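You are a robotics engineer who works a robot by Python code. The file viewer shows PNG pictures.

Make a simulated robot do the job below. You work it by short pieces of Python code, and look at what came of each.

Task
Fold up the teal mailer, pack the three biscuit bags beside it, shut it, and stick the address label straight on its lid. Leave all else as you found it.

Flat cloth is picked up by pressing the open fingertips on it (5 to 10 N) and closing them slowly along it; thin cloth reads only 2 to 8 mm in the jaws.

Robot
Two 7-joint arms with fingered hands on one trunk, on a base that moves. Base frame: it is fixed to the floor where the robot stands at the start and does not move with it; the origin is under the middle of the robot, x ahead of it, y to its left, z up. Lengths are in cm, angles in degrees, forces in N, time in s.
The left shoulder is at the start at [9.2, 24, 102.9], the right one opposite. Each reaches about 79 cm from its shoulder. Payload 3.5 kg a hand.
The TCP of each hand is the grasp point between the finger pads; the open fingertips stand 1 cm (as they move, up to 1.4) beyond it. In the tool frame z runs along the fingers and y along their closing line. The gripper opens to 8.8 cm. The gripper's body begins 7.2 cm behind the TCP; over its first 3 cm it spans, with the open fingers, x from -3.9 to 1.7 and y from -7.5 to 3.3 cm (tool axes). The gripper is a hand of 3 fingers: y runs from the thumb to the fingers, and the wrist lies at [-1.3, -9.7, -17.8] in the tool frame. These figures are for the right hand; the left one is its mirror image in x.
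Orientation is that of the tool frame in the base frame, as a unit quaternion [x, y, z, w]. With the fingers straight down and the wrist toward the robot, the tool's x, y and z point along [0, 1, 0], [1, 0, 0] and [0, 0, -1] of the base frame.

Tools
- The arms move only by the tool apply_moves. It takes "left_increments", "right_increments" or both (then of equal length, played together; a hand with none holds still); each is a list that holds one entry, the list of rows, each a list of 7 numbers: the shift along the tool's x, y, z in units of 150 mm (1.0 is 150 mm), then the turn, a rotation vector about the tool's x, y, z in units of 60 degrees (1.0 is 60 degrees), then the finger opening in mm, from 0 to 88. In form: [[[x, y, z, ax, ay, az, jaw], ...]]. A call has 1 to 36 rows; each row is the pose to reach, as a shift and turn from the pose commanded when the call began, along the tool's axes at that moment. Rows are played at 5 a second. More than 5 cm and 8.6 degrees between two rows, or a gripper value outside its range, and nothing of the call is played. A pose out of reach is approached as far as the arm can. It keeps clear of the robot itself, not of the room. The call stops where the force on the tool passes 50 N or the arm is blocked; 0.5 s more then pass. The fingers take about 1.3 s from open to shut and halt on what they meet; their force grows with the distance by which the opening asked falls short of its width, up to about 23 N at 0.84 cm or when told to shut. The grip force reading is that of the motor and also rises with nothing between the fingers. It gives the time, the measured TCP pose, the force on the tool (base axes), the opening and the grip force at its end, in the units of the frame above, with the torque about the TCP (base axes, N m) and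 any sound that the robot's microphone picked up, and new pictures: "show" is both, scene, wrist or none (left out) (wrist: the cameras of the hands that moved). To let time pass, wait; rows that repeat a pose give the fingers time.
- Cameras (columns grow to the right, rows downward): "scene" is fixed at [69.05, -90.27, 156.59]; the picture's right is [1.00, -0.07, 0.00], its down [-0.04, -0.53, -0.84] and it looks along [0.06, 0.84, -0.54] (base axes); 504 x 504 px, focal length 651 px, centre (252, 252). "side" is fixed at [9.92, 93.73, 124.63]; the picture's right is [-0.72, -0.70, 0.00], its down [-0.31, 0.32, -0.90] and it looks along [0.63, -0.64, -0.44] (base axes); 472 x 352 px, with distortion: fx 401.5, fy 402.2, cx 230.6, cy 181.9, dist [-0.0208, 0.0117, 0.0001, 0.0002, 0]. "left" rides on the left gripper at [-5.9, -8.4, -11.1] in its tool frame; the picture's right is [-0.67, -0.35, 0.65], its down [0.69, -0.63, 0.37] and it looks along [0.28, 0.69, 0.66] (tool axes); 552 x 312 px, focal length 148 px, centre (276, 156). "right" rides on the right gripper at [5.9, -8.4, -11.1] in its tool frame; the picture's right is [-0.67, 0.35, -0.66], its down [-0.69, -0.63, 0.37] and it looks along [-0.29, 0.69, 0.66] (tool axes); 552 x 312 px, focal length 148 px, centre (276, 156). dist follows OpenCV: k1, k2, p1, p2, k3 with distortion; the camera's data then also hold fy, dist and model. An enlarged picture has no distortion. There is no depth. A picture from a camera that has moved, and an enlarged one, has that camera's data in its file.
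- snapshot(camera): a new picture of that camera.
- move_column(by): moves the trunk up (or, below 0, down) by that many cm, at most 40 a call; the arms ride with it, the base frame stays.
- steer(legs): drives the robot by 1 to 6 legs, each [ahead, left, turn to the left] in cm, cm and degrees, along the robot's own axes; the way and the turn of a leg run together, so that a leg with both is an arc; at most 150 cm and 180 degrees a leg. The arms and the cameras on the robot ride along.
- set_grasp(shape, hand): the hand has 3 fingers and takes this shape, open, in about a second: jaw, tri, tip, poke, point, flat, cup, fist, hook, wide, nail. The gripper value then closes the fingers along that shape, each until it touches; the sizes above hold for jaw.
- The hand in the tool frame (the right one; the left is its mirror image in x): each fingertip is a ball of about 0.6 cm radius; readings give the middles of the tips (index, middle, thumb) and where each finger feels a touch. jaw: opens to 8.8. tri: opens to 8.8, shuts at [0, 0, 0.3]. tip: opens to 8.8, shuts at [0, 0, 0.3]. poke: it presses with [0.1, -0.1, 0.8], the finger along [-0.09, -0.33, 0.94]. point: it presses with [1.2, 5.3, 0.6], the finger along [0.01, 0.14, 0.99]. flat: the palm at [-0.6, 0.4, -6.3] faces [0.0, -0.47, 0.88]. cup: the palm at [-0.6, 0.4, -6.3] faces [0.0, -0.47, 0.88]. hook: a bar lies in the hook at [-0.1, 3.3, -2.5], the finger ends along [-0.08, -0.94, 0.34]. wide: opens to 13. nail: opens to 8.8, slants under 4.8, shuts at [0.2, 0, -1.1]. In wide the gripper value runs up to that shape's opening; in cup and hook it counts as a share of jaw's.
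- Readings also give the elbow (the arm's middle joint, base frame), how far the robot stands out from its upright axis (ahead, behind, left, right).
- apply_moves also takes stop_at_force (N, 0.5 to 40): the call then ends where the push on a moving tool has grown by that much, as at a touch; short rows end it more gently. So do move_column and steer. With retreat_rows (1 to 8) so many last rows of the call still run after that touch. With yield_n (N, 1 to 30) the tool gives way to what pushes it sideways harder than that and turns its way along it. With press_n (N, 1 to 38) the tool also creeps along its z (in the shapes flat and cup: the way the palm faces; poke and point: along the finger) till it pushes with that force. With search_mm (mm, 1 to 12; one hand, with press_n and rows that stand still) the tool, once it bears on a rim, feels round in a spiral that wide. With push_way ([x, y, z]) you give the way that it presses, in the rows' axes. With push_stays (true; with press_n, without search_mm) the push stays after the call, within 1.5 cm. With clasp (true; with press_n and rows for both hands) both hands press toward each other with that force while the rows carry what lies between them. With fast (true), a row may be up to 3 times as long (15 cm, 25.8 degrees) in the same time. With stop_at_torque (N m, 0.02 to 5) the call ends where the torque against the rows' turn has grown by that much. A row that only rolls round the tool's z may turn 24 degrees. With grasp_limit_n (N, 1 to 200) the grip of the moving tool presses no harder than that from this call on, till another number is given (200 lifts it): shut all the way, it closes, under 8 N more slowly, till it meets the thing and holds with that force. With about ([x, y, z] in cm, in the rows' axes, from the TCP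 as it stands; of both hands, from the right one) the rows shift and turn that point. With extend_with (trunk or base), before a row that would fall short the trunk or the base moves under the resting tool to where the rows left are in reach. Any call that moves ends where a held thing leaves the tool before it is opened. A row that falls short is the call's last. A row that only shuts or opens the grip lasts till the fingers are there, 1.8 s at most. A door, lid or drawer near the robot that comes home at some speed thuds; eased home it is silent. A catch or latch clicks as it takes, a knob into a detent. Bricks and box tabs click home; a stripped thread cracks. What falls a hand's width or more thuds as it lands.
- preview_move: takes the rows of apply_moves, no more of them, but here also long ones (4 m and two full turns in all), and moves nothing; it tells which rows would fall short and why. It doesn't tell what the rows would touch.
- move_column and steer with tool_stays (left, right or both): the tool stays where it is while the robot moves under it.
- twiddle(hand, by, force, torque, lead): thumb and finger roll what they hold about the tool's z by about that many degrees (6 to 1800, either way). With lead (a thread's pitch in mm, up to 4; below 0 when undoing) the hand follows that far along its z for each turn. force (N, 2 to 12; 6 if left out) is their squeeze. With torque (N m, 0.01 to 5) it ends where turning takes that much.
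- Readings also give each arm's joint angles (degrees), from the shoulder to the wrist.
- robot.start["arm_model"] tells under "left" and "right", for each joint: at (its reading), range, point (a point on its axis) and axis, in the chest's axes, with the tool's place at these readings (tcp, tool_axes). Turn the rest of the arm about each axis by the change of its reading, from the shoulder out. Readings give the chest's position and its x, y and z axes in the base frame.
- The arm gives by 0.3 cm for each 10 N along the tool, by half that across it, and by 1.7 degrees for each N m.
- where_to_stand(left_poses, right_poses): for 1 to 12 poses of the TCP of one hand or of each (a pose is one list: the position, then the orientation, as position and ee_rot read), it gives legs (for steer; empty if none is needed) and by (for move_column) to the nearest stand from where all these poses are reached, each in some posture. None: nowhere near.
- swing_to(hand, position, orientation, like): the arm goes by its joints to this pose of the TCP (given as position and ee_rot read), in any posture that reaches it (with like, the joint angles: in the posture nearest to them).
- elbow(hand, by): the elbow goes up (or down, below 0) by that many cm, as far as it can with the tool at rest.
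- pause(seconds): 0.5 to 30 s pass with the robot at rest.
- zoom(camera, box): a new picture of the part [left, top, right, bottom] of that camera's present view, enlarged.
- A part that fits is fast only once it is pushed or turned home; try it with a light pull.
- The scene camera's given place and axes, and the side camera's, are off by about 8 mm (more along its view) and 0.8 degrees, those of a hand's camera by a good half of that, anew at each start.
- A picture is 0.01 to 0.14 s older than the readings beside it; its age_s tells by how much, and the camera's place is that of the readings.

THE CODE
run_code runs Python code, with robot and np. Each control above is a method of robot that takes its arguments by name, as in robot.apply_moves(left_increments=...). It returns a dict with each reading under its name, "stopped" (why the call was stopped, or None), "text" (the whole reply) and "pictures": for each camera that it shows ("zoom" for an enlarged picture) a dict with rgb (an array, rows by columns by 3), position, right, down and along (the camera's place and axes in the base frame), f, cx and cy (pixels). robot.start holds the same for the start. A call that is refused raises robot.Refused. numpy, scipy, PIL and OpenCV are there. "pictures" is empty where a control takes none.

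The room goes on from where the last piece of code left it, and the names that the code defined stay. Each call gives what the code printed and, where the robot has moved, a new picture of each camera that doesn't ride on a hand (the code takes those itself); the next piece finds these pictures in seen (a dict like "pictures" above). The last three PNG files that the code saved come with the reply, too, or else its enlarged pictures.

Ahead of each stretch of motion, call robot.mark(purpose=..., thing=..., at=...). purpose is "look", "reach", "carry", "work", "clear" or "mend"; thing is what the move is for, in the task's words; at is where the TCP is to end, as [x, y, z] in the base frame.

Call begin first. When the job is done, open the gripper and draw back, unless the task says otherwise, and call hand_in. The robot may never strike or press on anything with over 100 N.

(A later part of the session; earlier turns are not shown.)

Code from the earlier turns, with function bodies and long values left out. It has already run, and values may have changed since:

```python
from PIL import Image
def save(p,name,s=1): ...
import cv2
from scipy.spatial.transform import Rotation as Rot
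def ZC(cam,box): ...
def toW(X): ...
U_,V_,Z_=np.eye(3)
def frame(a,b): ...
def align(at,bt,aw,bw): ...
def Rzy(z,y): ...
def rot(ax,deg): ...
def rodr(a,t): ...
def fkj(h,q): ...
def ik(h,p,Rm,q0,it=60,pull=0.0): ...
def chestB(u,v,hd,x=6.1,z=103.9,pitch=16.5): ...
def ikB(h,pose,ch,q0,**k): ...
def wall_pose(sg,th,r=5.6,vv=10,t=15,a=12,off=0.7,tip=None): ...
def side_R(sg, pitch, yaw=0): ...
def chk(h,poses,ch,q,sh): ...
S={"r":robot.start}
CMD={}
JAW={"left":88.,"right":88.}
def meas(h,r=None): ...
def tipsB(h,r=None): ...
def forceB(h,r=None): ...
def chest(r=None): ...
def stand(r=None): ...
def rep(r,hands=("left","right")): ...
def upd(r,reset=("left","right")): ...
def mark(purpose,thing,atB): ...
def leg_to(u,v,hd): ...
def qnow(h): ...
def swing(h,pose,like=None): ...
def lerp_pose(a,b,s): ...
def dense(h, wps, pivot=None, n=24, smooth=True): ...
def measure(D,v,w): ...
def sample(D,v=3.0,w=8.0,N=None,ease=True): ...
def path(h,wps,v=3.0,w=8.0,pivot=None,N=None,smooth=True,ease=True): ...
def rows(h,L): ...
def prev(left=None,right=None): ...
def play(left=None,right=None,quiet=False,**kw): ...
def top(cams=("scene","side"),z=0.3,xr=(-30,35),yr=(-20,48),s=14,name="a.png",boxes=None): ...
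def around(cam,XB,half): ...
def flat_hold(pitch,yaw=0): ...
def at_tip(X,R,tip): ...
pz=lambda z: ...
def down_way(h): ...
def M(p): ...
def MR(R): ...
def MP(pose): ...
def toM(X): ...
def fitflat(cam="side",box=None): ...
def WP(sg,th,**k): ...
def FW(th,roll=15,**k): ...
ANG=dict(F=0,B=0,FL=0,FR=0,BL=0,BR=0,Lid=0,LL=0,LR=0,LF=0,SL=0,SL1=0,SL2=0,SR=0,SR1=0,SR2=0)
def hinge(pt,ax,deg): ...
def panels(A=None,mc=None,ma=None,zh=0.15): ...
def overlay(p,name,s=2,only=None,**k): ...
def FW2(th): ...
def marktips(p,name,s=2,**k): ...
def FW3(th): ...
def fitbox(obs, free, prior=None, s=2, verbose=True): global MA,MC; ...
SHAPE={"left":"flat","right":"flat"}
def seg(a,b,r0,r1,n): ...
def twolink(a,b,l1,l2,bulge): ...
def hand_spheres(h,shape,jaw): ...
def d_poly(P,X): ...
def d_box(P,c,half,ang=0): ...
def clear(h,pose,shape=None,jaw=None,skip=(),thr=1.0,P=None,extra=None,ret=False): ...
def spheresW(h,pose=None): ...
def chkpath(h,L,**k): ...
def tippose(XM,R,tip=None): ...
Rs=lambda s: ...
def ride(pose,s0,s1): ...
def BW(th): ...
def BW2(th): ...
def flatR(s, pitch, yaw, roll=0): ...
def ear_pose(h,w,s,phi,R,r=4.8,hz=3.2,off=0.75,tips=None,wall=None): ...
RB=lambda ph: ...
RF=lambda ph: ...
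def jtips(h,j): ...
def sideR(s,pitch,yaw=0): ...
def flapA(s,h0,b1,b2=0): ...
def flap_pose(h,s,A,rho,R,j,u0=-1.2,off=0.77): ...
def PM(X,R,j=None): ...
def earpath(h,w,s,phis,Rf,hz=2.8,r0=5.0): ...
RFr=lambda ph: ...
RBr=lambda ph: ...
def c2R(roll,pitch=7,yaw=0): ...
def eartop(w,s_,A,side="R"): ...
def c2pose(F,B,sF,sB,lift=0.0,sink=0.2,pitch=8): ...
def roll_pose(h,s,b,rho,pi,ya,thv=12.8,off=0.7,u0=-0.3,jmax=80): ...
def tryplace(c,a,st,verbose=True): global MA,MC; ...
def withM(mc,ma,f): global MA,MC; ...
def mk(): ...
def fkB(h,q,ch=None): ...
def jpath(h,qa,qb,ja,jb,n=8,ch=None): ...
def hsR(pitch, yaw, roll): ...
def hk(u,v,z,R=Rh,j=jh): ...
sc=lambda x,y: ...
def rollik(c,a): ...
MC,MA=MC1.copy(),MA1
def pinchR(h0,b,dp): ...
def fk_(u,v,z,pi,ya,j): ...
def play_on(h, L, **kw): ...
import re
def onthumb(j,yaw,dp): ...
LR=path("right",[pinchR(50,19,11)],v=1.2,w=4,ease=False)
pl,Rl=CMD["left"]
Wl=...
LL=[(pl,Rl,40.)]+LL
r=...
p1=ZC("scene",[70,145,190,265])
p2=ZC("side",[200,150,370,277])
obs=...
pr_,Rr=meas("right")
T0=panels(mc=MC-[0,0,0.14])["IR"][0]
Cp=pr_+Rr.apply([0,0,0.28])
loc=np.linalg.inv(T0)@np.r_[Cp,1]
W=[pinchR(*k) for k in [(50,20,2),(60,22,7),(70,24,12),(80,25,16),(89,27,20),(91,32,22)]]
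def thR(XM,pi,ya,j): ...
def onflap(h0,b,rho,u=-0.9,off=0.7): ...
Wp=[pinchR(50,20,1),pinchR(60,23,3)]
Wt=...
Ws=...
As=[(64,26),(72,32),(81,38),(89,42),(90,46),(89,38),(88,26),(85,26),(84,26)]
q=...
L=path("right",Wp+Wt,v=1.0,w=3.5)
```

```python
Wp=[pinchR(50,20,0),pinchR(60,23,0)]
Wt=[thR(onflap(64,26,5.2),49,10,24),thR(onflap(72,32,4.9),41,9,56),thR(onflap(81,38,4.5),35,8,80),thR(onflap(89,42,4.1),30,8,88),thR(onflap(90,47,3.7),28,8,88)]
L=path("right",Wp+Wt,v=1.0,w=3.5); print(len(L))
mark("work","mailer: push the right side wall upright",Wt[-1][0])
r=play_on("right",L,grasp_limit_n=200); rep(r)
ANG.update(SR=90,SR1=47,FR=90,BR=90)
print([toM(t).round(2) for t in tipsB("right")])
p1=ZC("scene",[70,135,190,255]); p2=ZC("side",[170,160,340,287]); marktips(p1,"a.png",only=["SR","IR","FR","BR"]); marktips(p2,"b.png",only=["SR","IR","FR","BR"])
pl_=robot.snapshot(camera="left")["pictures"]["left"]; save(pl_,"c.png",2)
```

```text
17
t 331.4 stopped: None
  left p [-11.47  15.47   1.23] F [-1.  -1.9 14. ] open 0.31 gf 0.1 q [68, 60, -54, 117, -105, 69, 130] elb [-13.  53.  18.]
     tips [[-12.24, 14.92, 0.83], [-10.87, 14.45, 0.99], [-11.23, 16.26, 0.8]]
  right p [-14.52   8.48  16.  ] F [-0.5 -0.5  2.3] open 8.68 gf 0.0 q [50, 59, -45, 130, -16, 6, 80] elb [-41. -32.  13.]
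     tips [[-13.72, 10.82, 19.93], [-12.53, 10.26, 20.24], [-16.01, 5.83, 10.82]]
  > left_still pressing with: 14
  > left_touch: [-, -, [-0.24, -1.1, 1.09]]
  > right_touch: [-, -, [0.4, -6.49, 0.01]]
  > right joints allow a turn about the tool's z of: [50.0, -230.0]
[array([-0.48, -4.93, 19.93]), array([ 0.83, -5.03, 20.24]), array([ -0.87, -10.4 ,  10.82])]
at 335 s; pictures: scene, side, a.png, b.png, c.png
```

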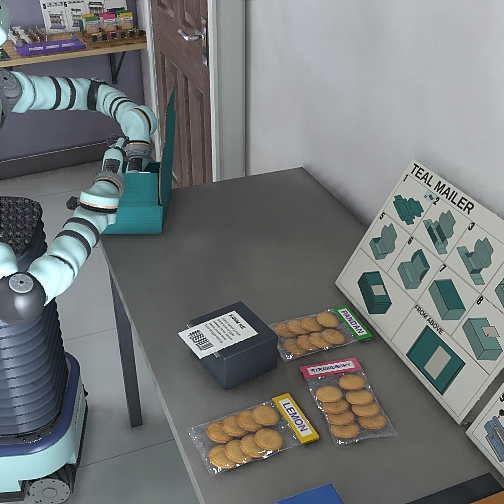

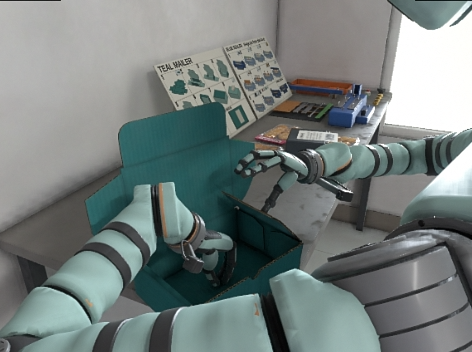

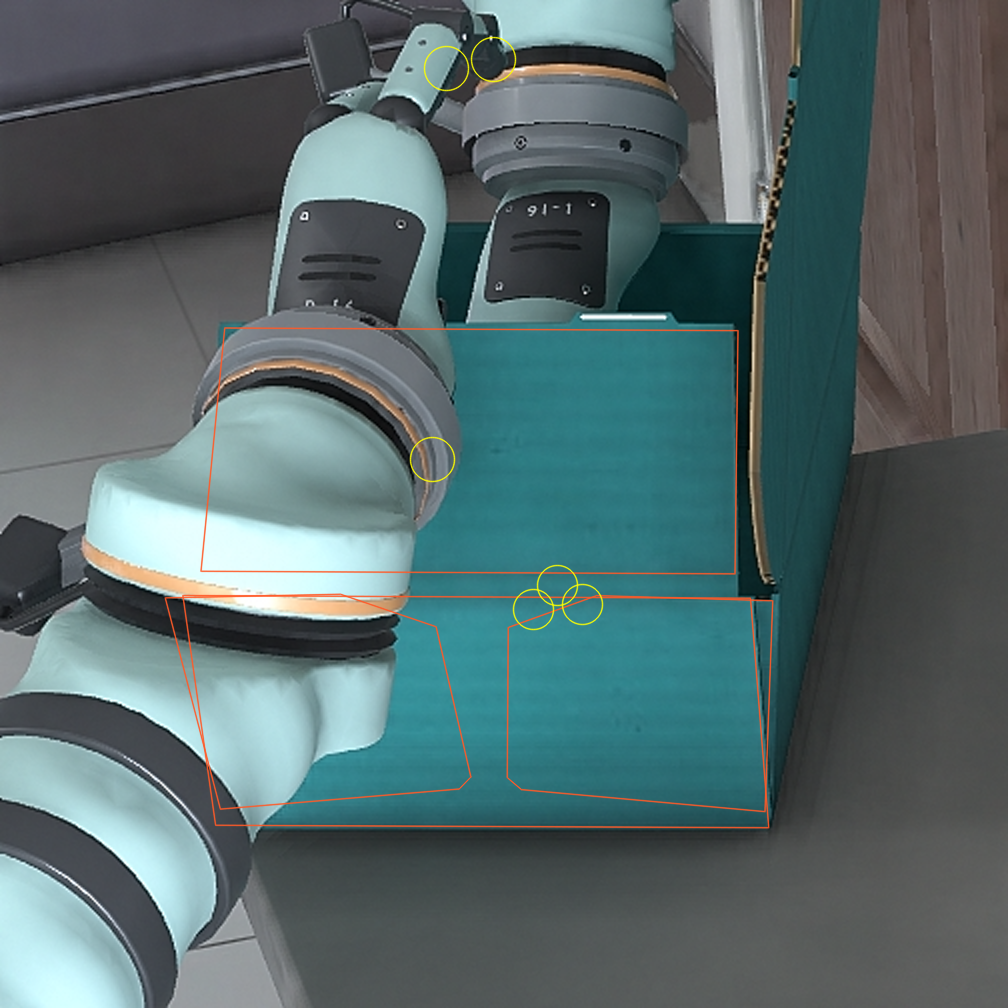

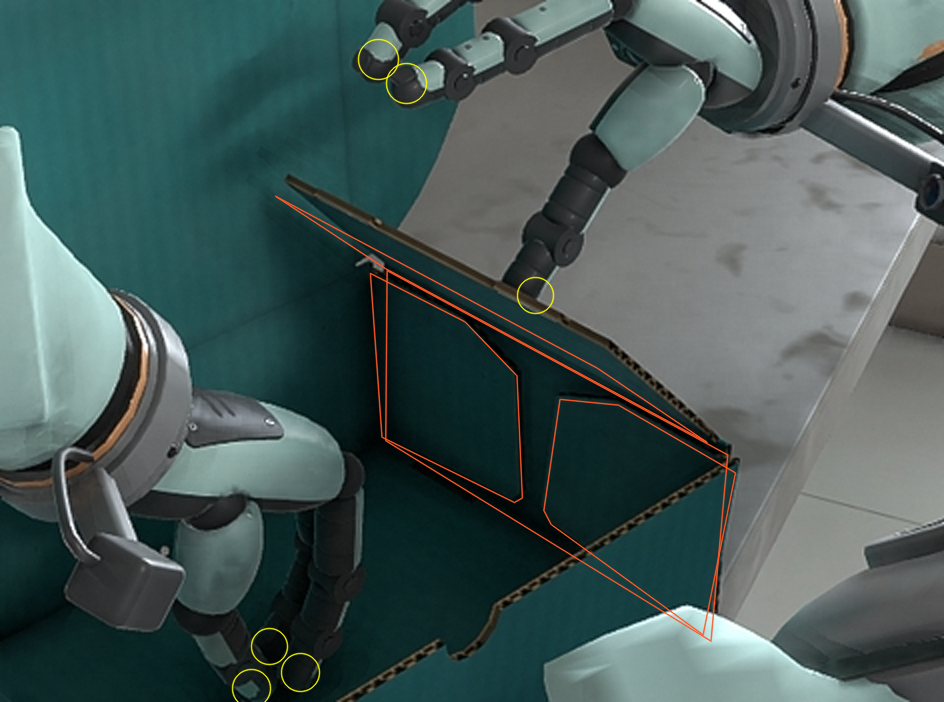

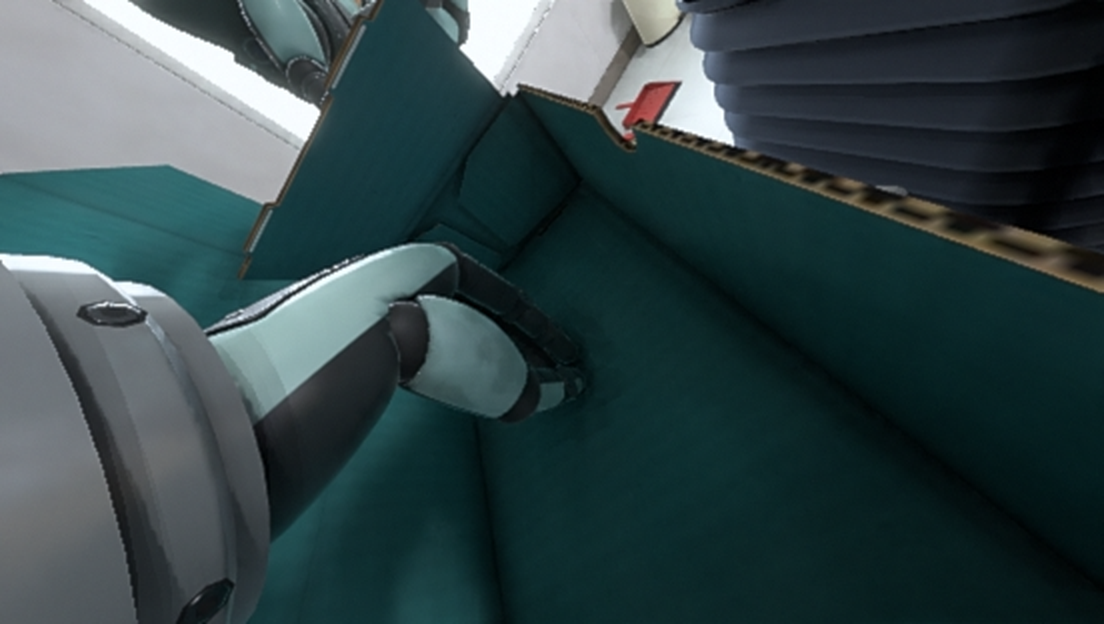

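```python
print(ANG,MC,MA)
print(CMD["right"][0],toM(CMD["right"][0]),JAW,SHAPE)
print(toM(tipsB("right",S["r"])))
p1=ZC("scene",[70,135,190,255]); p2=ZC("side",[170,160,340,287])
overlay(p1,"a.png"); overlay(p2,"b.png")
pl=robot.snapshot(camera="left")["pictures"]["left"]; pr=robot.snapshot(camera="right")["pictures"]["right"]
Image.fromarray(np.vstack([cv2.resize(pl["rgb"],None,fx=2,fy=2),cv2.resize(pr["rgb"],None,fx=2,fy=2)])).save("c.png")
```

```text
{'F': np.float64(84.1689432982334), 'B': np.float64(84.27876887361809), 'FL': 90, 'FR': 90, 'BL': 90, 'BR': 90, 'Lid': -2, 'LL': 0, 'LR': 0, 'LF': 0, 'SL': 90, 'SL1': 88, 'SL2': 92, 'SR': 90, 'SR1': 47, 'SR2': 0} [-11.5540591   15.26397576   0.        ] -20.494549598774874
[-14.53490875   8.93964511  15.48567187] [-0.57791451 -6.96768524 15.48567187] {'left': 4.0, 'right': 88.0} {'left': 'jaw', 'right': 'jaw'}
[[ -0.47515071  -4.9261148   19.93185841]
 [  0.83422662  -5.03312681  20.23629138]
 [ -0.86811476 -10.39998621  10.82104555]]
at 340 s; pictures: a.png, b.png, c.png
```

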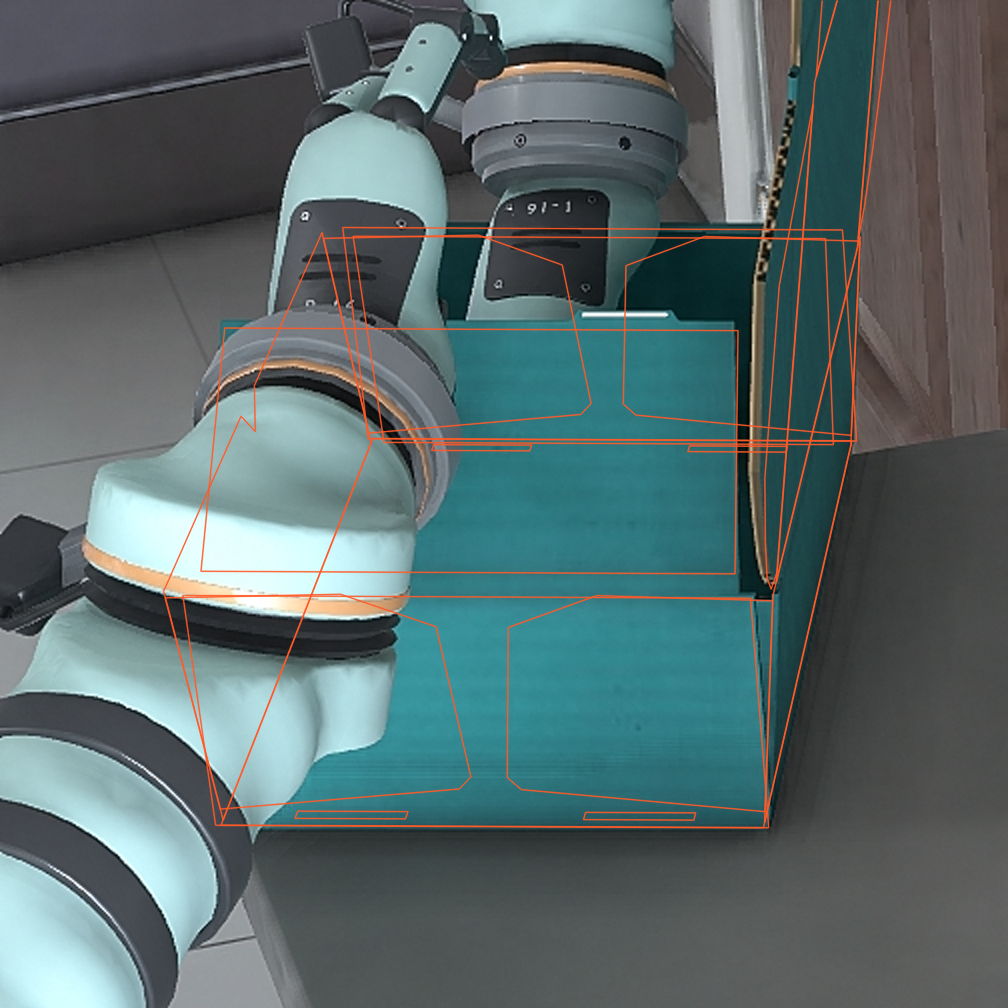

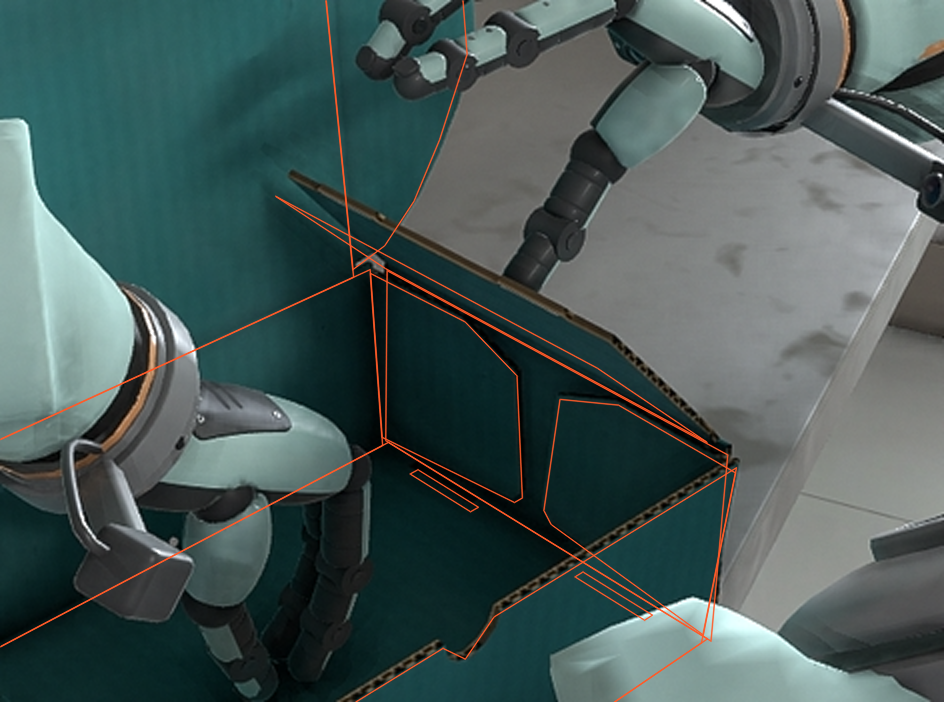

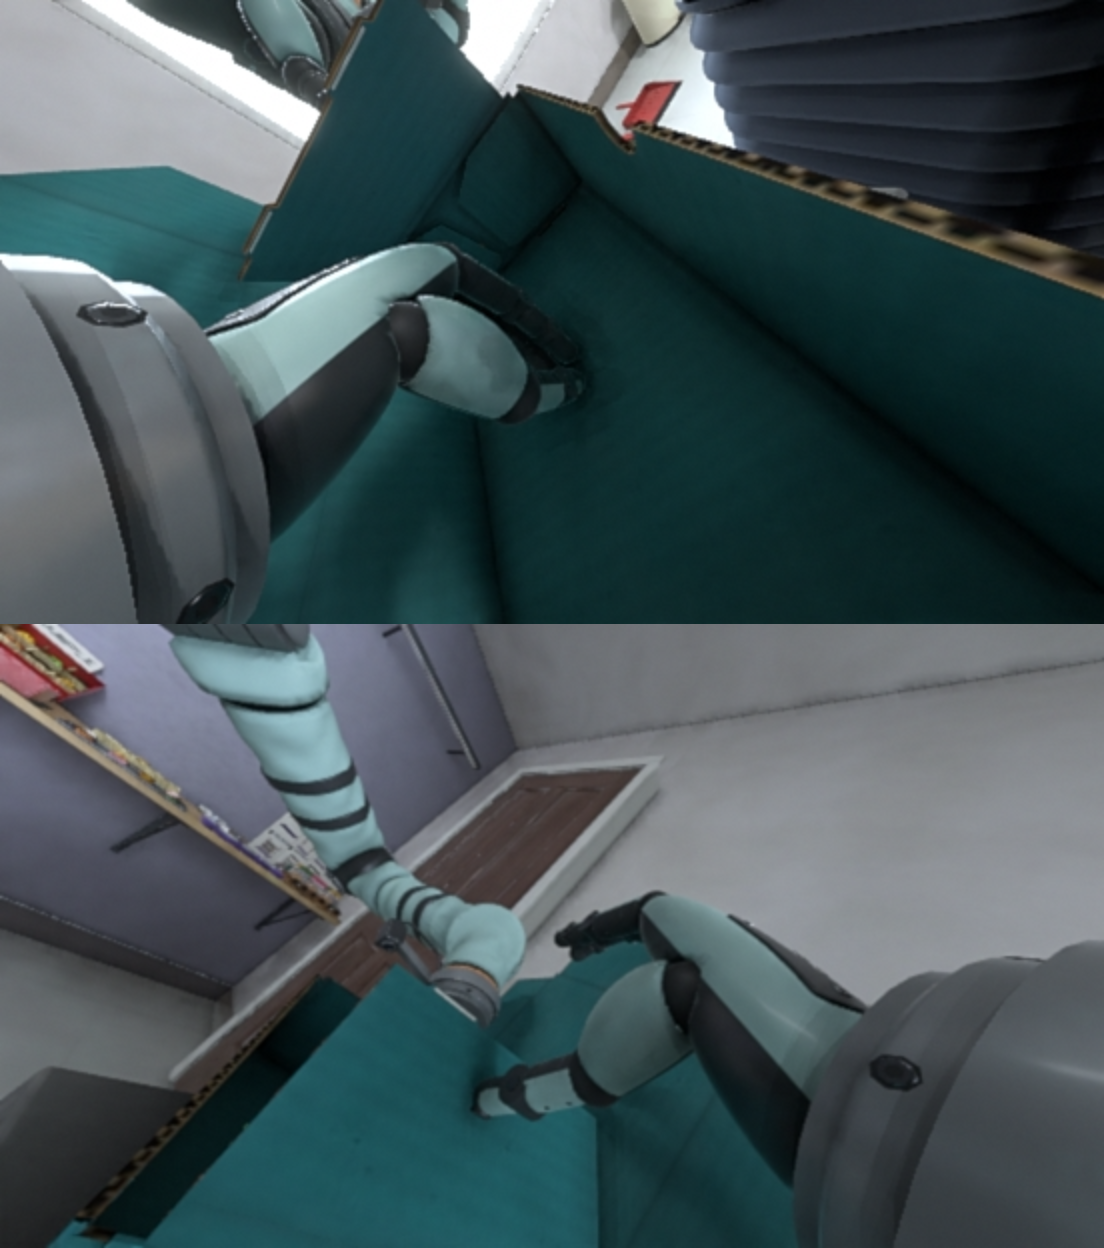

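```python
wp=[thR(onflap(89,38,1.3),25,8,88),thR([-0.9,-12.9,7.2],20,8,88),thR([-0.9,-13.0,5.6],19,8,84),thR([-0.9,-12.9,5.2],26,8,70)]
for b,pi in [(50,43),(70,53),(90,62),(105,67),(120,72),(135,76)]:
    ps,th=roll_pose("right",-1,b,5.3,pi,8,thv=12.8,u0=-0.7); wp.append(ps)
q=qnow("right"); ch=chest()
LS=spheresW("left")
for k,ps in enumerate(wp):
    q,e,J=ikB("right",ps[:2],ch,q)
    b=[38,26,26,28,50,70,90,105,120,135][k]
    print(k,toM(ps[0]).round(1),ps[2],toM(ps[0]+ps[1].apply(jtips("right",ps[2]))).round(1).tolist(),np.round(q).astype(int),np.round(e,2),J[3].round(0))
    print("    ",clear("right",ps,P=panels(flapA(-1,90,b/2,b/2)),extra=LS,thr=1.5))
print(toM(tipsB("left",S["r"])))
```

```text
0 [-0.6 -9.4 14.1] 88.0 [[-0.8, -7.1, 18.5], [0.6, -7.2, 18.5], [-0.9, -11.5, 9.5]] [ 41  57 -39 127 -20  14  75] 0.0 [-44. -32.  10.]
     {'SR': ('thumbtip', 1.3), 'IR': ('thumbtip', -0.2)}
1 [ -0.7 -11.3  12. ] 88.0 [[-0.9, -9.3, 16.6], [0.5, -9.4, 16.6], [-0.9, -12.9, 7.2]] [ 31  51 -32 123 -24  26  66] 0.01 [-48. -30.   6.]
     {'FR': ('thumbtip', 0.7), 'SR': ('thumbtip', 0.1), 'IR': ('thumbtip', 0.6)}
2 [ -0.7 -11.5  10.2] 84.0 [[-0.9, -9.7, 14.7], [0.5, -9.8, 14.7], [-0.9, -13.0, 5.6]] [ 28  49 -32 121 -25  30  62] 0.0 [-49. -29.   5.]
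     {'FR': ('thumbtip', 0.5), 'BR': ('thumbtip', 1.5), 'SR': ('thumbtip', 0.2), 'IR': ('indextip', 0.1)}
3 [ -0.7 -11.2   9. ] 70.0 [[-0.9, -9.2, 12.6], [0.5, -9.3, 12.6], [-0.9, -12.9, 5.2]] [ 33  54 -37 123 -26  24  68] 0.0 [-47. -31.   7.]
     {'FR': ('thumbtip', 0.4), 'BR': ('thumbtip', 1.4), 'SR': ('thumbtip', 0.1), 'IR': ('middletip', -0.6)}
4 [ -1.2 -10.6   9.8] 56.0 [[-1.4, -8.1, 12.1], [0.0, -8.2, 12.0], [-1.6, -12.8, 7.1]] [ 59  71 -59 131 -22   4  89] 0.02 [-42. -35.  19.]
     {'FR': ('thumbtip', 0.4), 'SR': ('thumbtip', 0.0), 'IR': ('indextip', -0.1)}
5 [-1.3 -9.9  8.5] 62.0 [[-1.4, -6.8, 10.5], [0.0, -6.9, 10.5], [-1.7, -12.8, 6.1]] [ 83  73 -83 132 -17  -4  96] 0.0 [-38. -34.  26.]
     {'FR': ('thumbtip', 0.3), 'SR': ('thumbtip', 0.0), 'IR': ('indextip', -0.1)}
6 [-1.4 -9.5  7.2] 62.0 [[-1.4, -6.2, 8.7], [0.0, -6.3, 8.6], [-1.8, -12.8, 5.3]] [ 103   70 -102  132  -10   -9   98] 0.0 [-35. -32.  31.]
     {'FR': ('thumbtip', 0.3), 'SR': ('thumbtip', -0.0), 'IR': ('middletip', -0.1)}
7 [-1.4 -9.5  6.1] 60.0 [[-1.4, -6.1, 7.2], [-0.0, -6.2, 7.2], [-1.8, -12.8, 4.5]] [ 111   66 -110  131   -6  -10   99] 0.0 [-33. -30.  33.]
     {'FR': ('thumbtip', 0.3), 'SR': ('thumbtip', 0.0), 'IR': ('middletip', -0.1)}
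8 [-1.4 -9.6  5. ] 55.0 [[-1.4, -6.4, 5.8], [-0.0, -6.5, 5.8], [-1.8, -12.8, 3.8]] [ 117   63 -117  130   -2  -11   99] 0.0 [-32. -28.  36.]
     {'FR': ('thumbtip', 0.3), 'SR': ('thumbtip', 0.0), 'IR': ('middletip', -0.1)}
9 [-1.3 -9.9  4. ] 47.0 [[-1.4, -7.0, 4.5], [-0.0, -7.1, 4.5], [-1.7, -12.8, 3.1]] [ 122   59 -121  129    1  -11  100] 0.0 [-31. -26.  37.]
     {'FR': ('thumbtip', 0.3), 'SR': ('thumbtip', 0.0), 'IR': ('middletip', -0.1)}
[[-0.51859804 -0.56061418  0.83489061]
 [ 0.93030436 -0.52559097  0.99159167]
 [-0.04015134  1.04570625  0.79991278]]
at 340 s; pictures: none, as the robot has not moved
```

```python
def mkroll(yaws):
    wp=[thR(onflap(89,38,1.3),25,yaws[0],88),thR([-0.9,-12.9,7.2],20,yaws[0],88),thR([-0.9,-13.0,5.6],19,yaws[0],84),thR([-0.9,-12.9,5.2],26,yaws[0],70)]
    for (b,pi),ya in zip([(50,41),(70,51),(90,60),(105,65),(120,70),(135,74)],yaws[1:]):
        ps,th=roll_pose("right",-1,b,5.3,pi,ya,thv=12.8,u0=0.0); wp.append(ps)
    return wp
for yaws in ([8]*7,[12,15,18,18,18,18,15],[15,22,25,25,25,22,20],[0,-5,-10,-10,-10,-10,-10]):
    wp=mkroll(yaws); q=qnow("right"); print(yaws)
    for k,ps in enumerate(wp):
        q,e,J=ikB("right",ps[:2],ch,q); print("   ",k,np.round(q).astype(int),np.round(e,2),J[3].round(0))
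    prev(right=path("right",wp,v=1.2,w=3.5))
```

```text
[8, 8, 8, 8, 8, 8, 8]
    0 [ 41  57 -39 127 -20  14  75] 0.0 [-44. -32.  10.]
    1 [ 31  51 -32 123 -24  26  66] 0.01 [-48. -30.   6.]
    2 [ 28  49 -32 121 -25  30  62] 0.0 [-49. -29.   5.]
    3 [ 33  54 -37 123 -26  24  68] 0.0 [-47. -31.   7.]
    4 [ 55  69 -55 129 -23   7  87] 0.0 [-42. -34.  17.]
    5 [ 77  72 -77 131 -20  -1  95] 0.0 [-38. -34.  24.]
    6 [ 98  70 -97 130 -14  -7  99] 0.0 [-35. -32.  29.]
    7 [ 106   67 -106  130  -10   -8  100] 0.0 [-33. -31.  32.]
    8 [ 114   64 -114  129   -6   -9  100] 0.0 [-32. -29.  34.]
    9 [ 119   61 -119  128   -3  -10  101] 0.0 [-31. -27.  36.]
every row is in reach
right fingertips at the last pose, as now bent (base frame): [[49.0, 50.8, 83.4], [50.4, 50.7, 83.4], [47.2, 41.9, 80.9]]
[12, 15, 18, 18, 18, 18, 15]
    0 [ 39  56 -38 130 -20   8  75] 0.0 [-45. -31.   9.]
    1 [ 28  50 -31 126 -24  21  67] 0.01 [-49. -29.   5.]
    2 [ 26  48 -31 123 -26  25  63] 0.0 [-50. -28.   4.]
    3 [ 30  54 -36 125 -26  18  69] 0.01 [-48. -30.   7.]
    4 [ 53  69 -56 134 -18  -6  87] 0.03 [-43. -34.  17.]
    5 [ 74  72 -76 138  -5 -21  90] 0.0 [-39. -34.  23.]
    6 [ 90  70 -90 137   9 -26  87] 0.01 [-36. -33.  27.]
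    7 [ 96  68 -96 136  16 -27  85] 0.0 [-34. -32.  29.]
    8 [ 103   66 -101  135   22  -28   83] 0.0 [-33. -31.  31.]
    9 [ 109   64 -107  132   26  -23   78] 0.0 [-32. -29.  33.]
every row is in reach
right fingertips at the last pose, as now bent (base frame): [[49.2, 50.8, 83.4], [50.6, 50.5, 83.4], [46.5, 42.1, 81.0]]
[15, 22, 25, 25, 25, 22, 20]
    0 [ 38  56 -38 132 -19   4  76] 0.01 [-46. -31.   9.]
    1 [ 27  49 -31 128 -25  17  68] 0.01 [-49. -29.   5.]
    2 [ 24  47 -30 125 -27  21  64] 0.0 [-51. -28.   4.]
    3 [ 29  53 -35 127 -27  14  70] 0.01 [-49. -30.   6.]
    4 [ 51  68 -56 139 -12 -19  85] 0.0 [-44. -34.  16.]
    5 [ 67  69 -70 142   4 -35  86] 0.0 [-39. -34.  20.]
    6 [ 78  68 -78 142  19 -41  83] 0.01 [-36. -33.  23.]
    7 [ 84  66 -82 140  26 -43  81] 0.0 [-35. -32.  24.]
    8 [ 90  66 -88 137  34 -39  75] 0.0 [-34. -32.  26.]
    9 [ 95  65 -92 135  40 -36  70] 0.0 [-33. -31.  28.]
every row is in reach
right fingertips at the last pose, as now bent (base frame): [[49.3, 50.8, 83.4], [50.7, 50.4, 83.4], [45.8, 42.4, 81.0]]
[0, -5, -10, -10, -10, -10, -10]
    0 [ 45  57 -40 122 -21  27  73] 0.0 [-43. -32.  11.]
    1 [ 36  53 -36 118 -23  36  64] 0.01 [-46. -30.   8.]
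    2 [ 34  51 -36 116 -24  40  61] 0.0 [-46. -30.   6.]
    3 [ 38  56 -40 118 -25  35  66] 0.0 [-45. -31.   9.]
    4 [ 58  65 -54 118 -30  31  82] 0.0 [-40. -33.  17.]
    5 [ 72  66 -66 115 -36  33  90] 0.01 [-37. -33.  21.]
    6 [ 84  66 -78 116 -43  30 101] 0.01 [-35. -32.  24.]
    7 [ 90  65 -84 116 -47  28 108] 0.0 [-34. -31.  26.]
    8 [ 96  64 -91 116 -51  26 114] 0.0 [-33. -31.  28.]
    9 [101  63 -96 116 -54  25 118] 0.0 [-32. -30.  30.]
every row is in reach
right fingertips at the last pose, as now bent (base frame): [[48.4, 50.7, 83.4], [49.8, 51.0, 83.4], [49.6, 41.7, 81.0]]
at 348 s; pictures: scene, side
```

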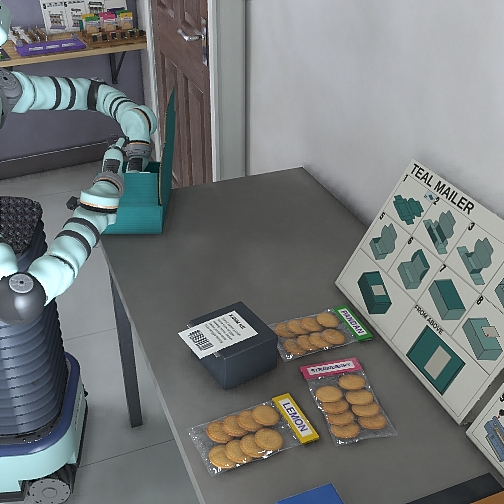

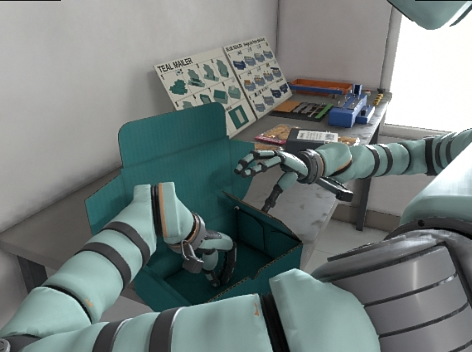

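```python
wp=mkroll([5,0,0,0,0,0,0])
L=path("right",wp[:4],v=0.7,w=2.5)
print(len(L)); chkpath("right",L[::3],P=panels(flapA(-1,90,13,13)),extra=LS,skip=("SR","IR","FR","BR"),thr=1.5)
mark("work","mailer's right inner wall",wp[3][0])
r=play(right=L,stop_at_force=9)
print(toM(tipsB("right",r)).round(2))
p1=ZC("scene",[70,135,190,255]); p2=ZC("side",[170,140,340,267])
overlay(p1,"a.png",A=flapA(-1,90,14,14)); overlay(p2,"b.png",A=flapA(-1,90,14,14))
```

```text
15
t 352.8 stopped: stopped in row 13 (right hand): the force on the tool changed by as much as was asked; the commanded pose now lies on the row's line, as far along as the tool got
  right p [-16.26   4.49  11.22] F [-0.1 -1.  -0.3] open 7.14 gf 0.0 q [30, 52, -32, 122, -24, 32, 65] elb [-48. -30.   6.]
     tips [[-15.79, 6.4, 15.2], [-14.65, 5.68, 15.35], [-17.1, 3.56, 7.15]]
  > left_still pressing with: 14
  > left_touch: [-, -, [-0.3, -1.16, 0.99]]
  > right_touch: [-, -, [0.41, -3.98, 0.7]]
  > right joints allow a turn about the tool's z of: [70.0, -210.0]
  > stopped in row 13 (right hand): the force on the tool changed by as much as was asked; the commanded pose now lies on the row's line, as far along as the tool got
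[[ -0.86  -9.78  15.2 ]
 [  0.45 -10.06  15.35]
 [ -1.1  -12.91   7.15]]
at 353 s; pictures: scene, side, a.png, b.png
```

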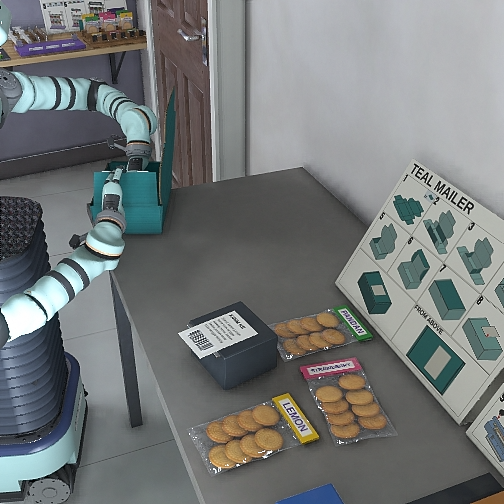

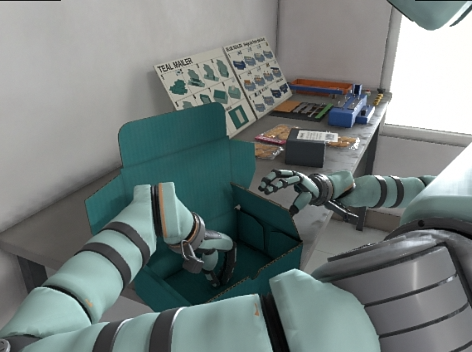

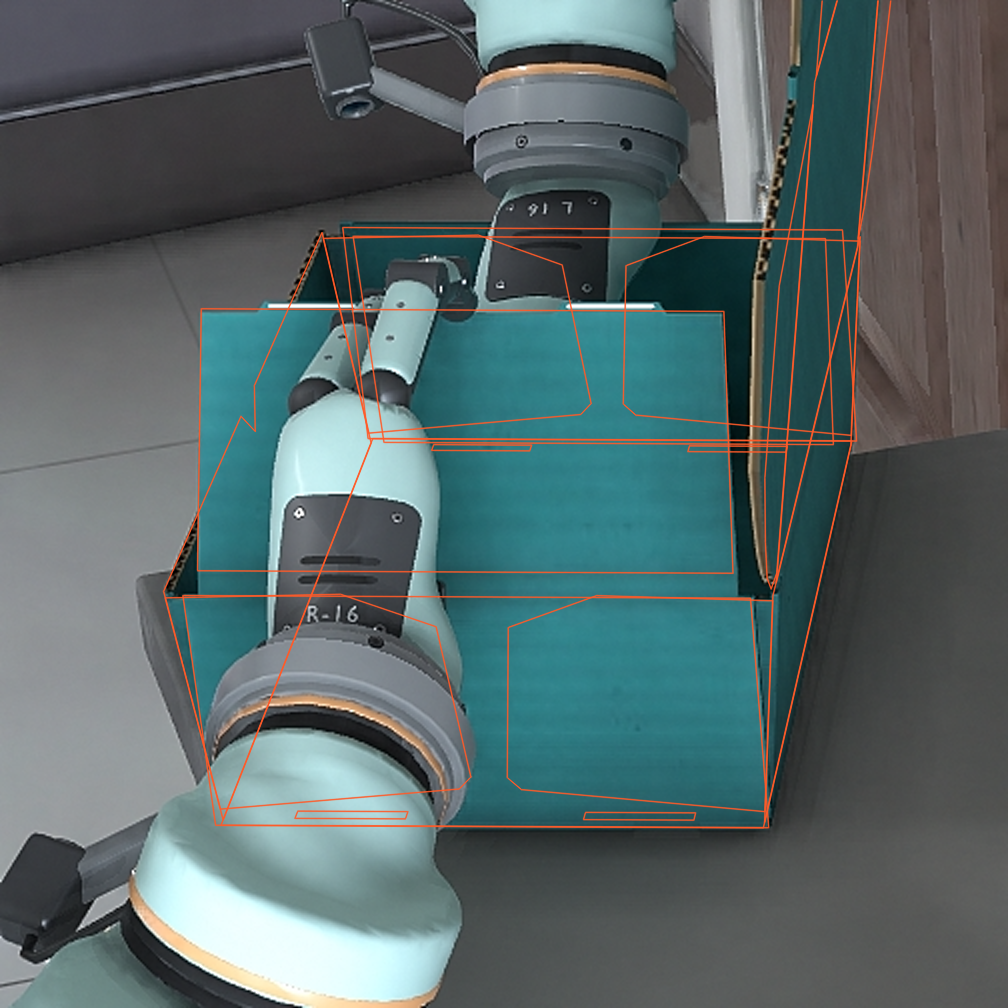

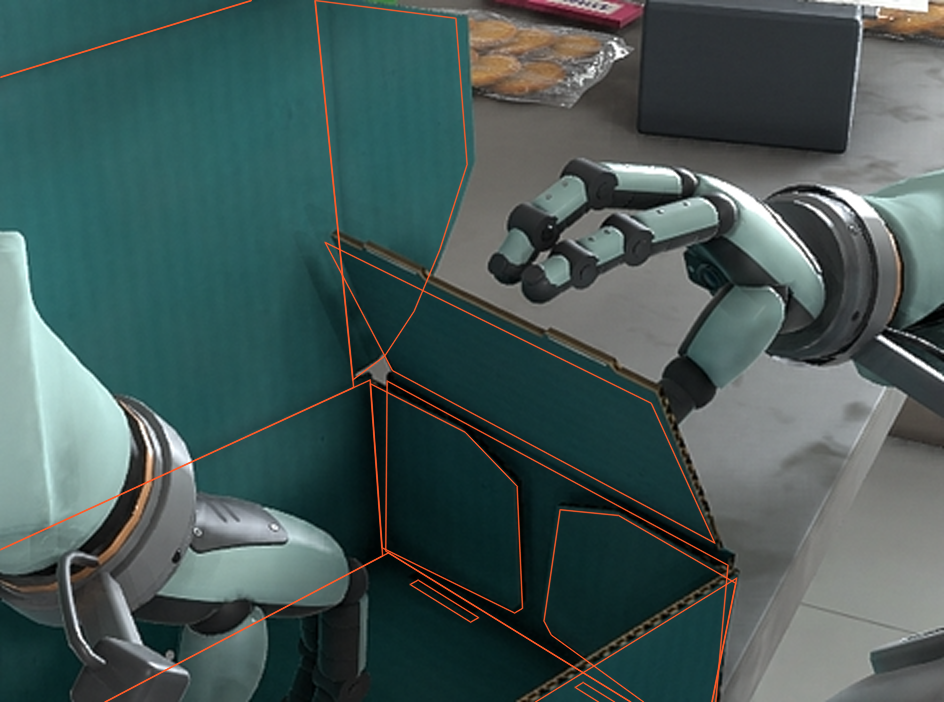

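```python
upd(r,("right",)); JAW["right"]=71.
wp=[thR([-0.9,-13.0,5.5],23,3,70)]
for b,pi in [(50,41),(70,51),(90,60),(105,65)]:
    ps,th=roll_pose("right",-1,b,5.3,pi,0,thv=12.85,u0=-0.3); wp.append(ps)
L=path("right",wp,v=0.6,w=3.0); print(len(L))
mark("work","mailer's right inner wall",wp[-1][0])
r=play_on("right",L); rep(r,("right",))
print(toM(tipsB("right",r)).round(2))
p1=ZC("scene",[70,135,190,255]); p2=ZC("side",[170,160,340,287])
overlay(p1,"a.png",A=flapA(-1,90,52,52)); overlay(p2,"b.png",A=flapA(-1,90,52,52))
```

```text
19
t 357.1 stopped: None
  right p [-15.4    6.19   5.97] F [-0.8 -1.   4.2] open 5.48 gf 1.3 q [104, 68, -102, 126, -35, 6, 114] elb [-34. -31.  31.]
     tips [[-14.77, 9.3, 7.1], [-13.42, 9.03, 7.14], [-16.34, 3.52, 4.37]]
  > left_still pressing with: 14
  > left_touch: [-, -, [-0.31, -1.1, 0.99]]
  > right_touch: [[0.51, 3.11, 0.76], [-1.0, 3.33, 0.9], [0.07, -2.81, 0.51]]
  > right joints allow a turn about the tool's z of: [90.0, -260.0]
[[ -0.92  -6.72   7.1 ]
 [  0.44  -6.49   7.14]
 [ -0.37 -12.68   4.37]]
at 357 s; pictures: scene, side, a.png, b.png
```

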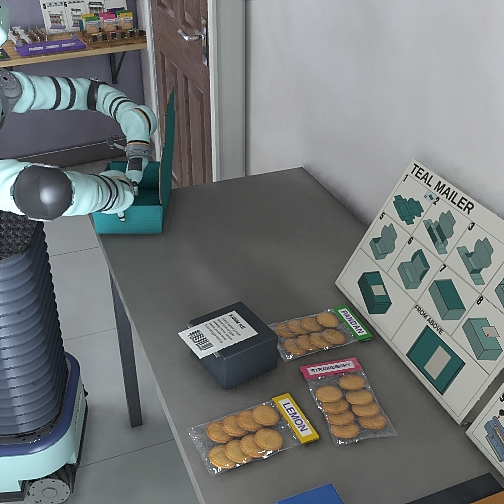

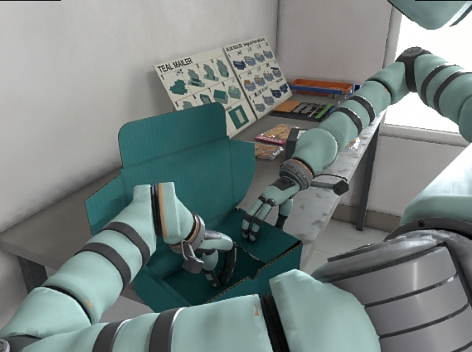

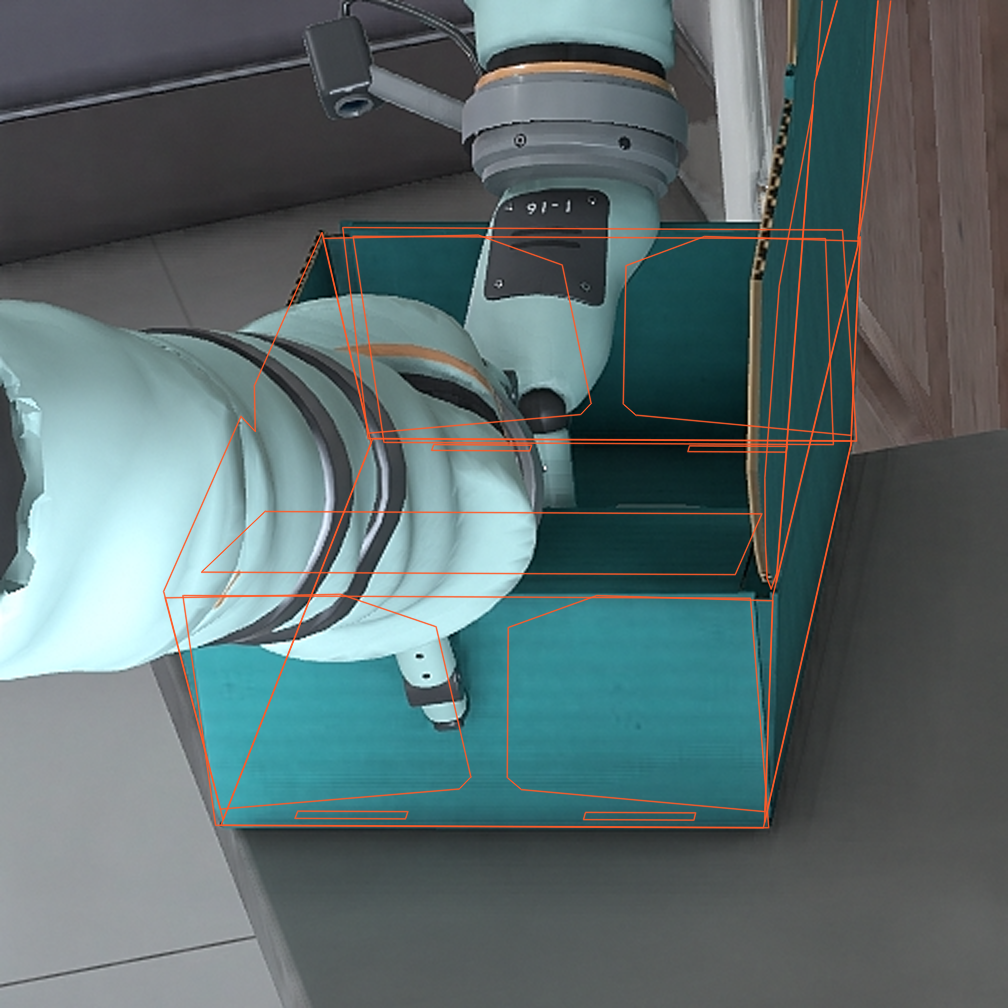

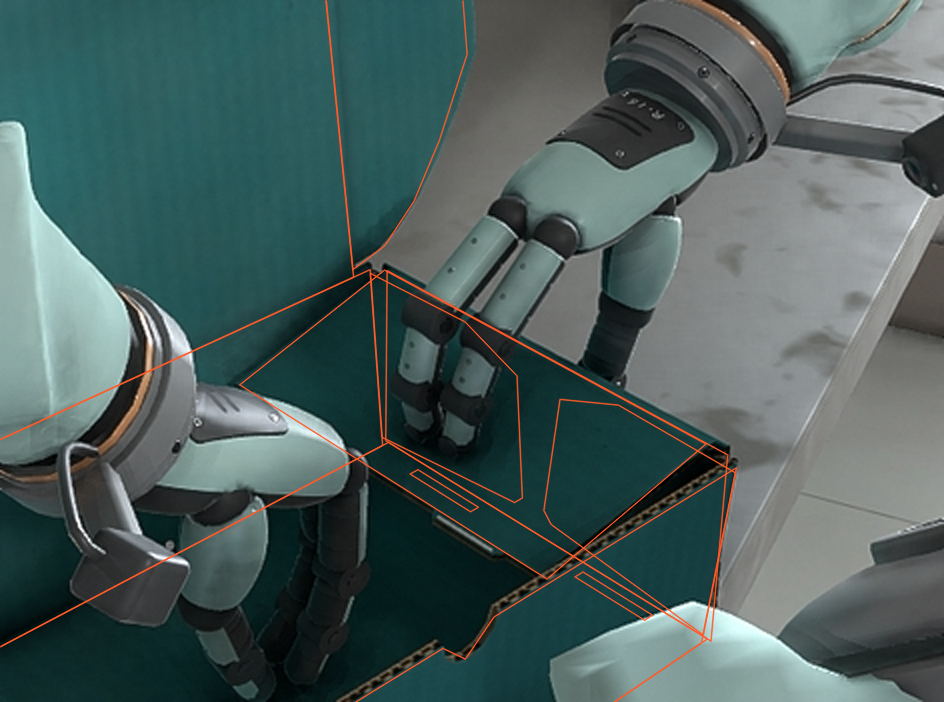

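```python
wp=[]
for b,pi,ya in [(120,70,-2),(135,74,-3)]:
    ps,th=roll_pose("right",-1,b,5.3,pi,ya,thv=12.85,u0=-0.3); wp.append(ps)
Rp=sideR(-1,77,-3)
wp+=[PM([-0.3,-10.3,3.5],Rp,36.),PM([-0.3,-11.0,3.0],Rp,22.),PM([-0.3,-11.65,2.7],Rp,0.)]
L=path("right",wp,v=0.3,w=2.5); print(len(L),[round(x[2]) for x in L])
L=L+[L[-1]]*4
mark("work","mailer's right inner wall",wp[-1][0])
r=play_on("right",L); rep(r,("right",))
print(toM(tipsB("right",r)).round(2))
p1=ZC("scene",[70,135,190,255]); p2=ZC("side",[170,160,340,287])
pl=robot.snapshot(camera="left")["pictures"]["left"]
save(p2["rgb"],"b.png") if False else None
overlay(p2,"b.png",A=flapA(-1,90,90,90),only=["base","F","B","SR"]); Image.fromarray(cv2.resize(pl["rgb"],None,fx=2,fy=2)).save("c.png")
```

```text
15 [60, 58, 57, 55, 53, 50, 48, 43, 37, 32, 27, 22, 14, 5, 0]
t 361.4 stopped: None
  right p [-15.96   4.53   2.99] F [-1.1  4.4  5.5] open 2.16 gf 22.5 q [117, 63, -117, 123, -36, 8, 116] elb [-32. -28.  35.]
     tips [[-15.75, 6.3, 3.12], [-14.58, 5.84, 3.18], [-16.26, 3.6, 2.69]]
  > left_mean force: [0.97, -0.8, 13.69]
  > left_still pressing with: 14
  > left_touch: [-, -, [-0.43, -0.98, 1.05]]
  > right_mean force: [0.04, 4.95, 5.84]
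  > right_touch: [[0.41, 1.41, 0.36], [-0.88, 1.3, 0.15], [-0.01, -0.76, 0.23]]
  > right joints allow a turn about the tool's z of: [100.0, -270.0]
[[ -0.79  -9.86   3.12]
 [  0.46  -9.89   3.18]
 [ -0.32 -12.58   2.69]]
at 362 s; pictures: scene, side, b.png, c.png
```

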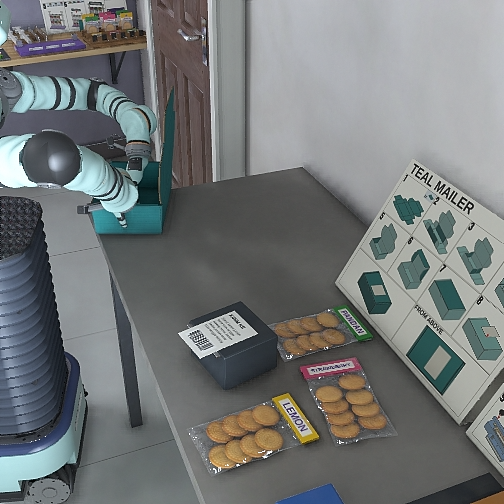

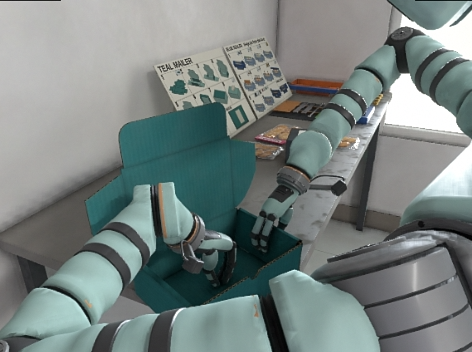

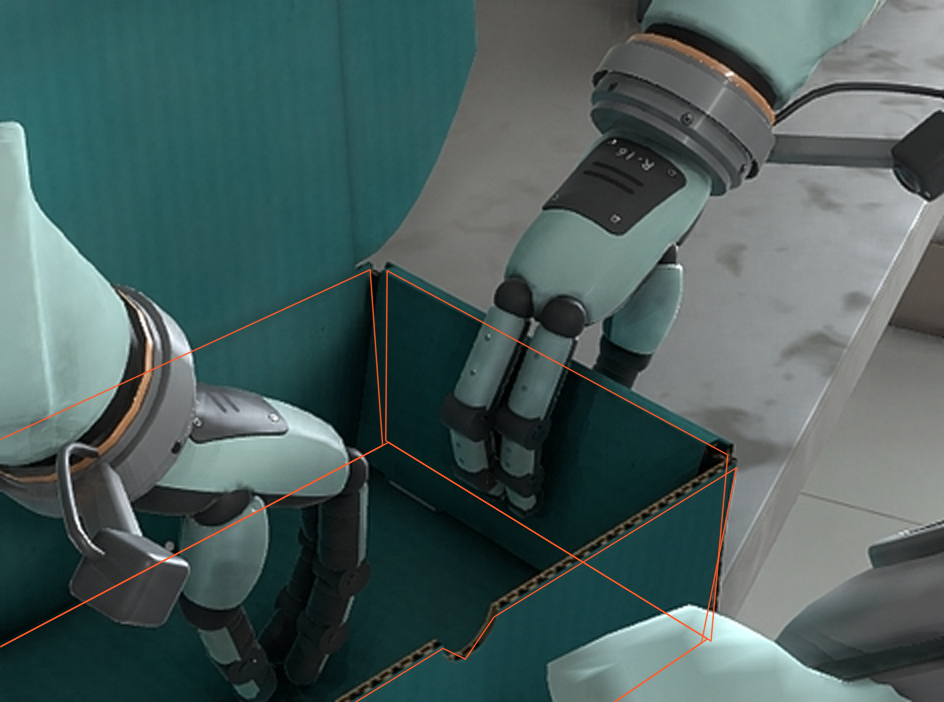

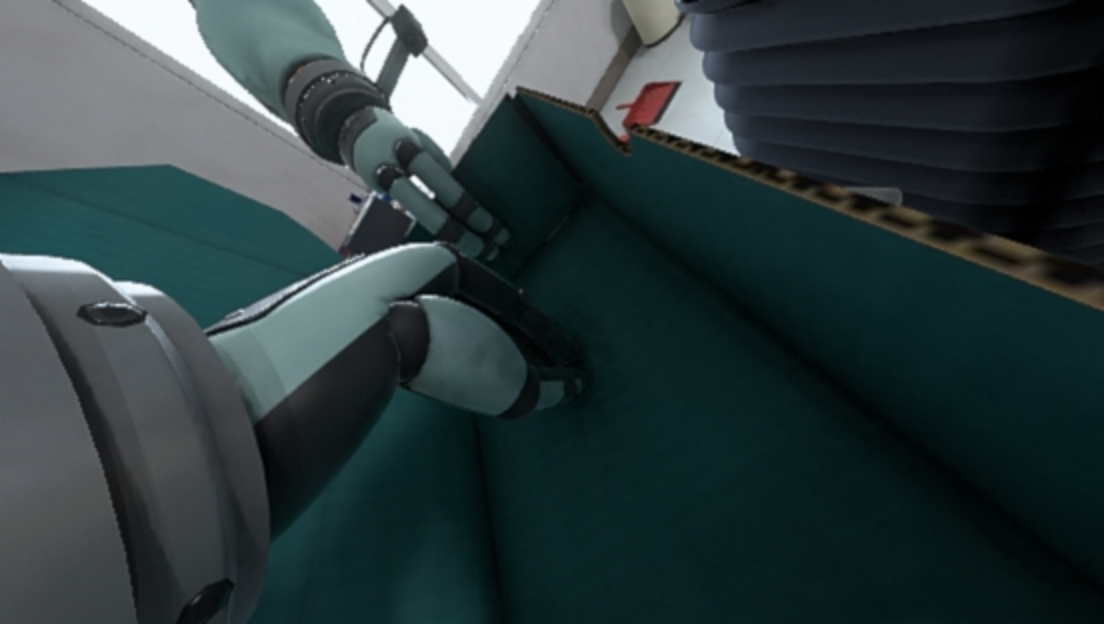

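```python
L=path("right",[PM([-0.3,-11.65,3.15],Rp,0.)],N=2)+[PM([-0.3,-11.65,3.15],Rp,0.)]*4
r=play_on("right",L); rep(r,("right",))
print(toM(tipsB("right",r)).round(2))
```

```text
t 363.7 stopped: None
  right p [-15.81   4.36   3.15] F [4.9 2.  0.5] open 0.78 gf 23.4 q [117, 63, -118, 123, -36, 8, 116] elb [-32. -28.  36.]
     tips [[-16.73, 5.57, 3.12], [-14.74, 4.98, 3.25], [-16.28, 3.72, 2.8]]
  > left_mean force: [0.6, -1.52, 14.04]
  > left_still pressing with: 14
  > left_touch: [-, -, [-0.39, -1.17, 0.91]]
  > right_mean force: [1.54, 1.44, -0.11]
  > right_touch: [[1.26, 0.53, 0.19], [-0.79, 0.39, 0.03], [0.29, -0.48, 0.24]]
  > right joints allow a turn about the tool's z of: [100.0, -270.0]
[[ -1.45 -10.89   3.12]
 [  0.61 -10.75   3.25]
 [ -0.38 -12.47   2.8 ]]
at 364 s; pictures: scene, side
```

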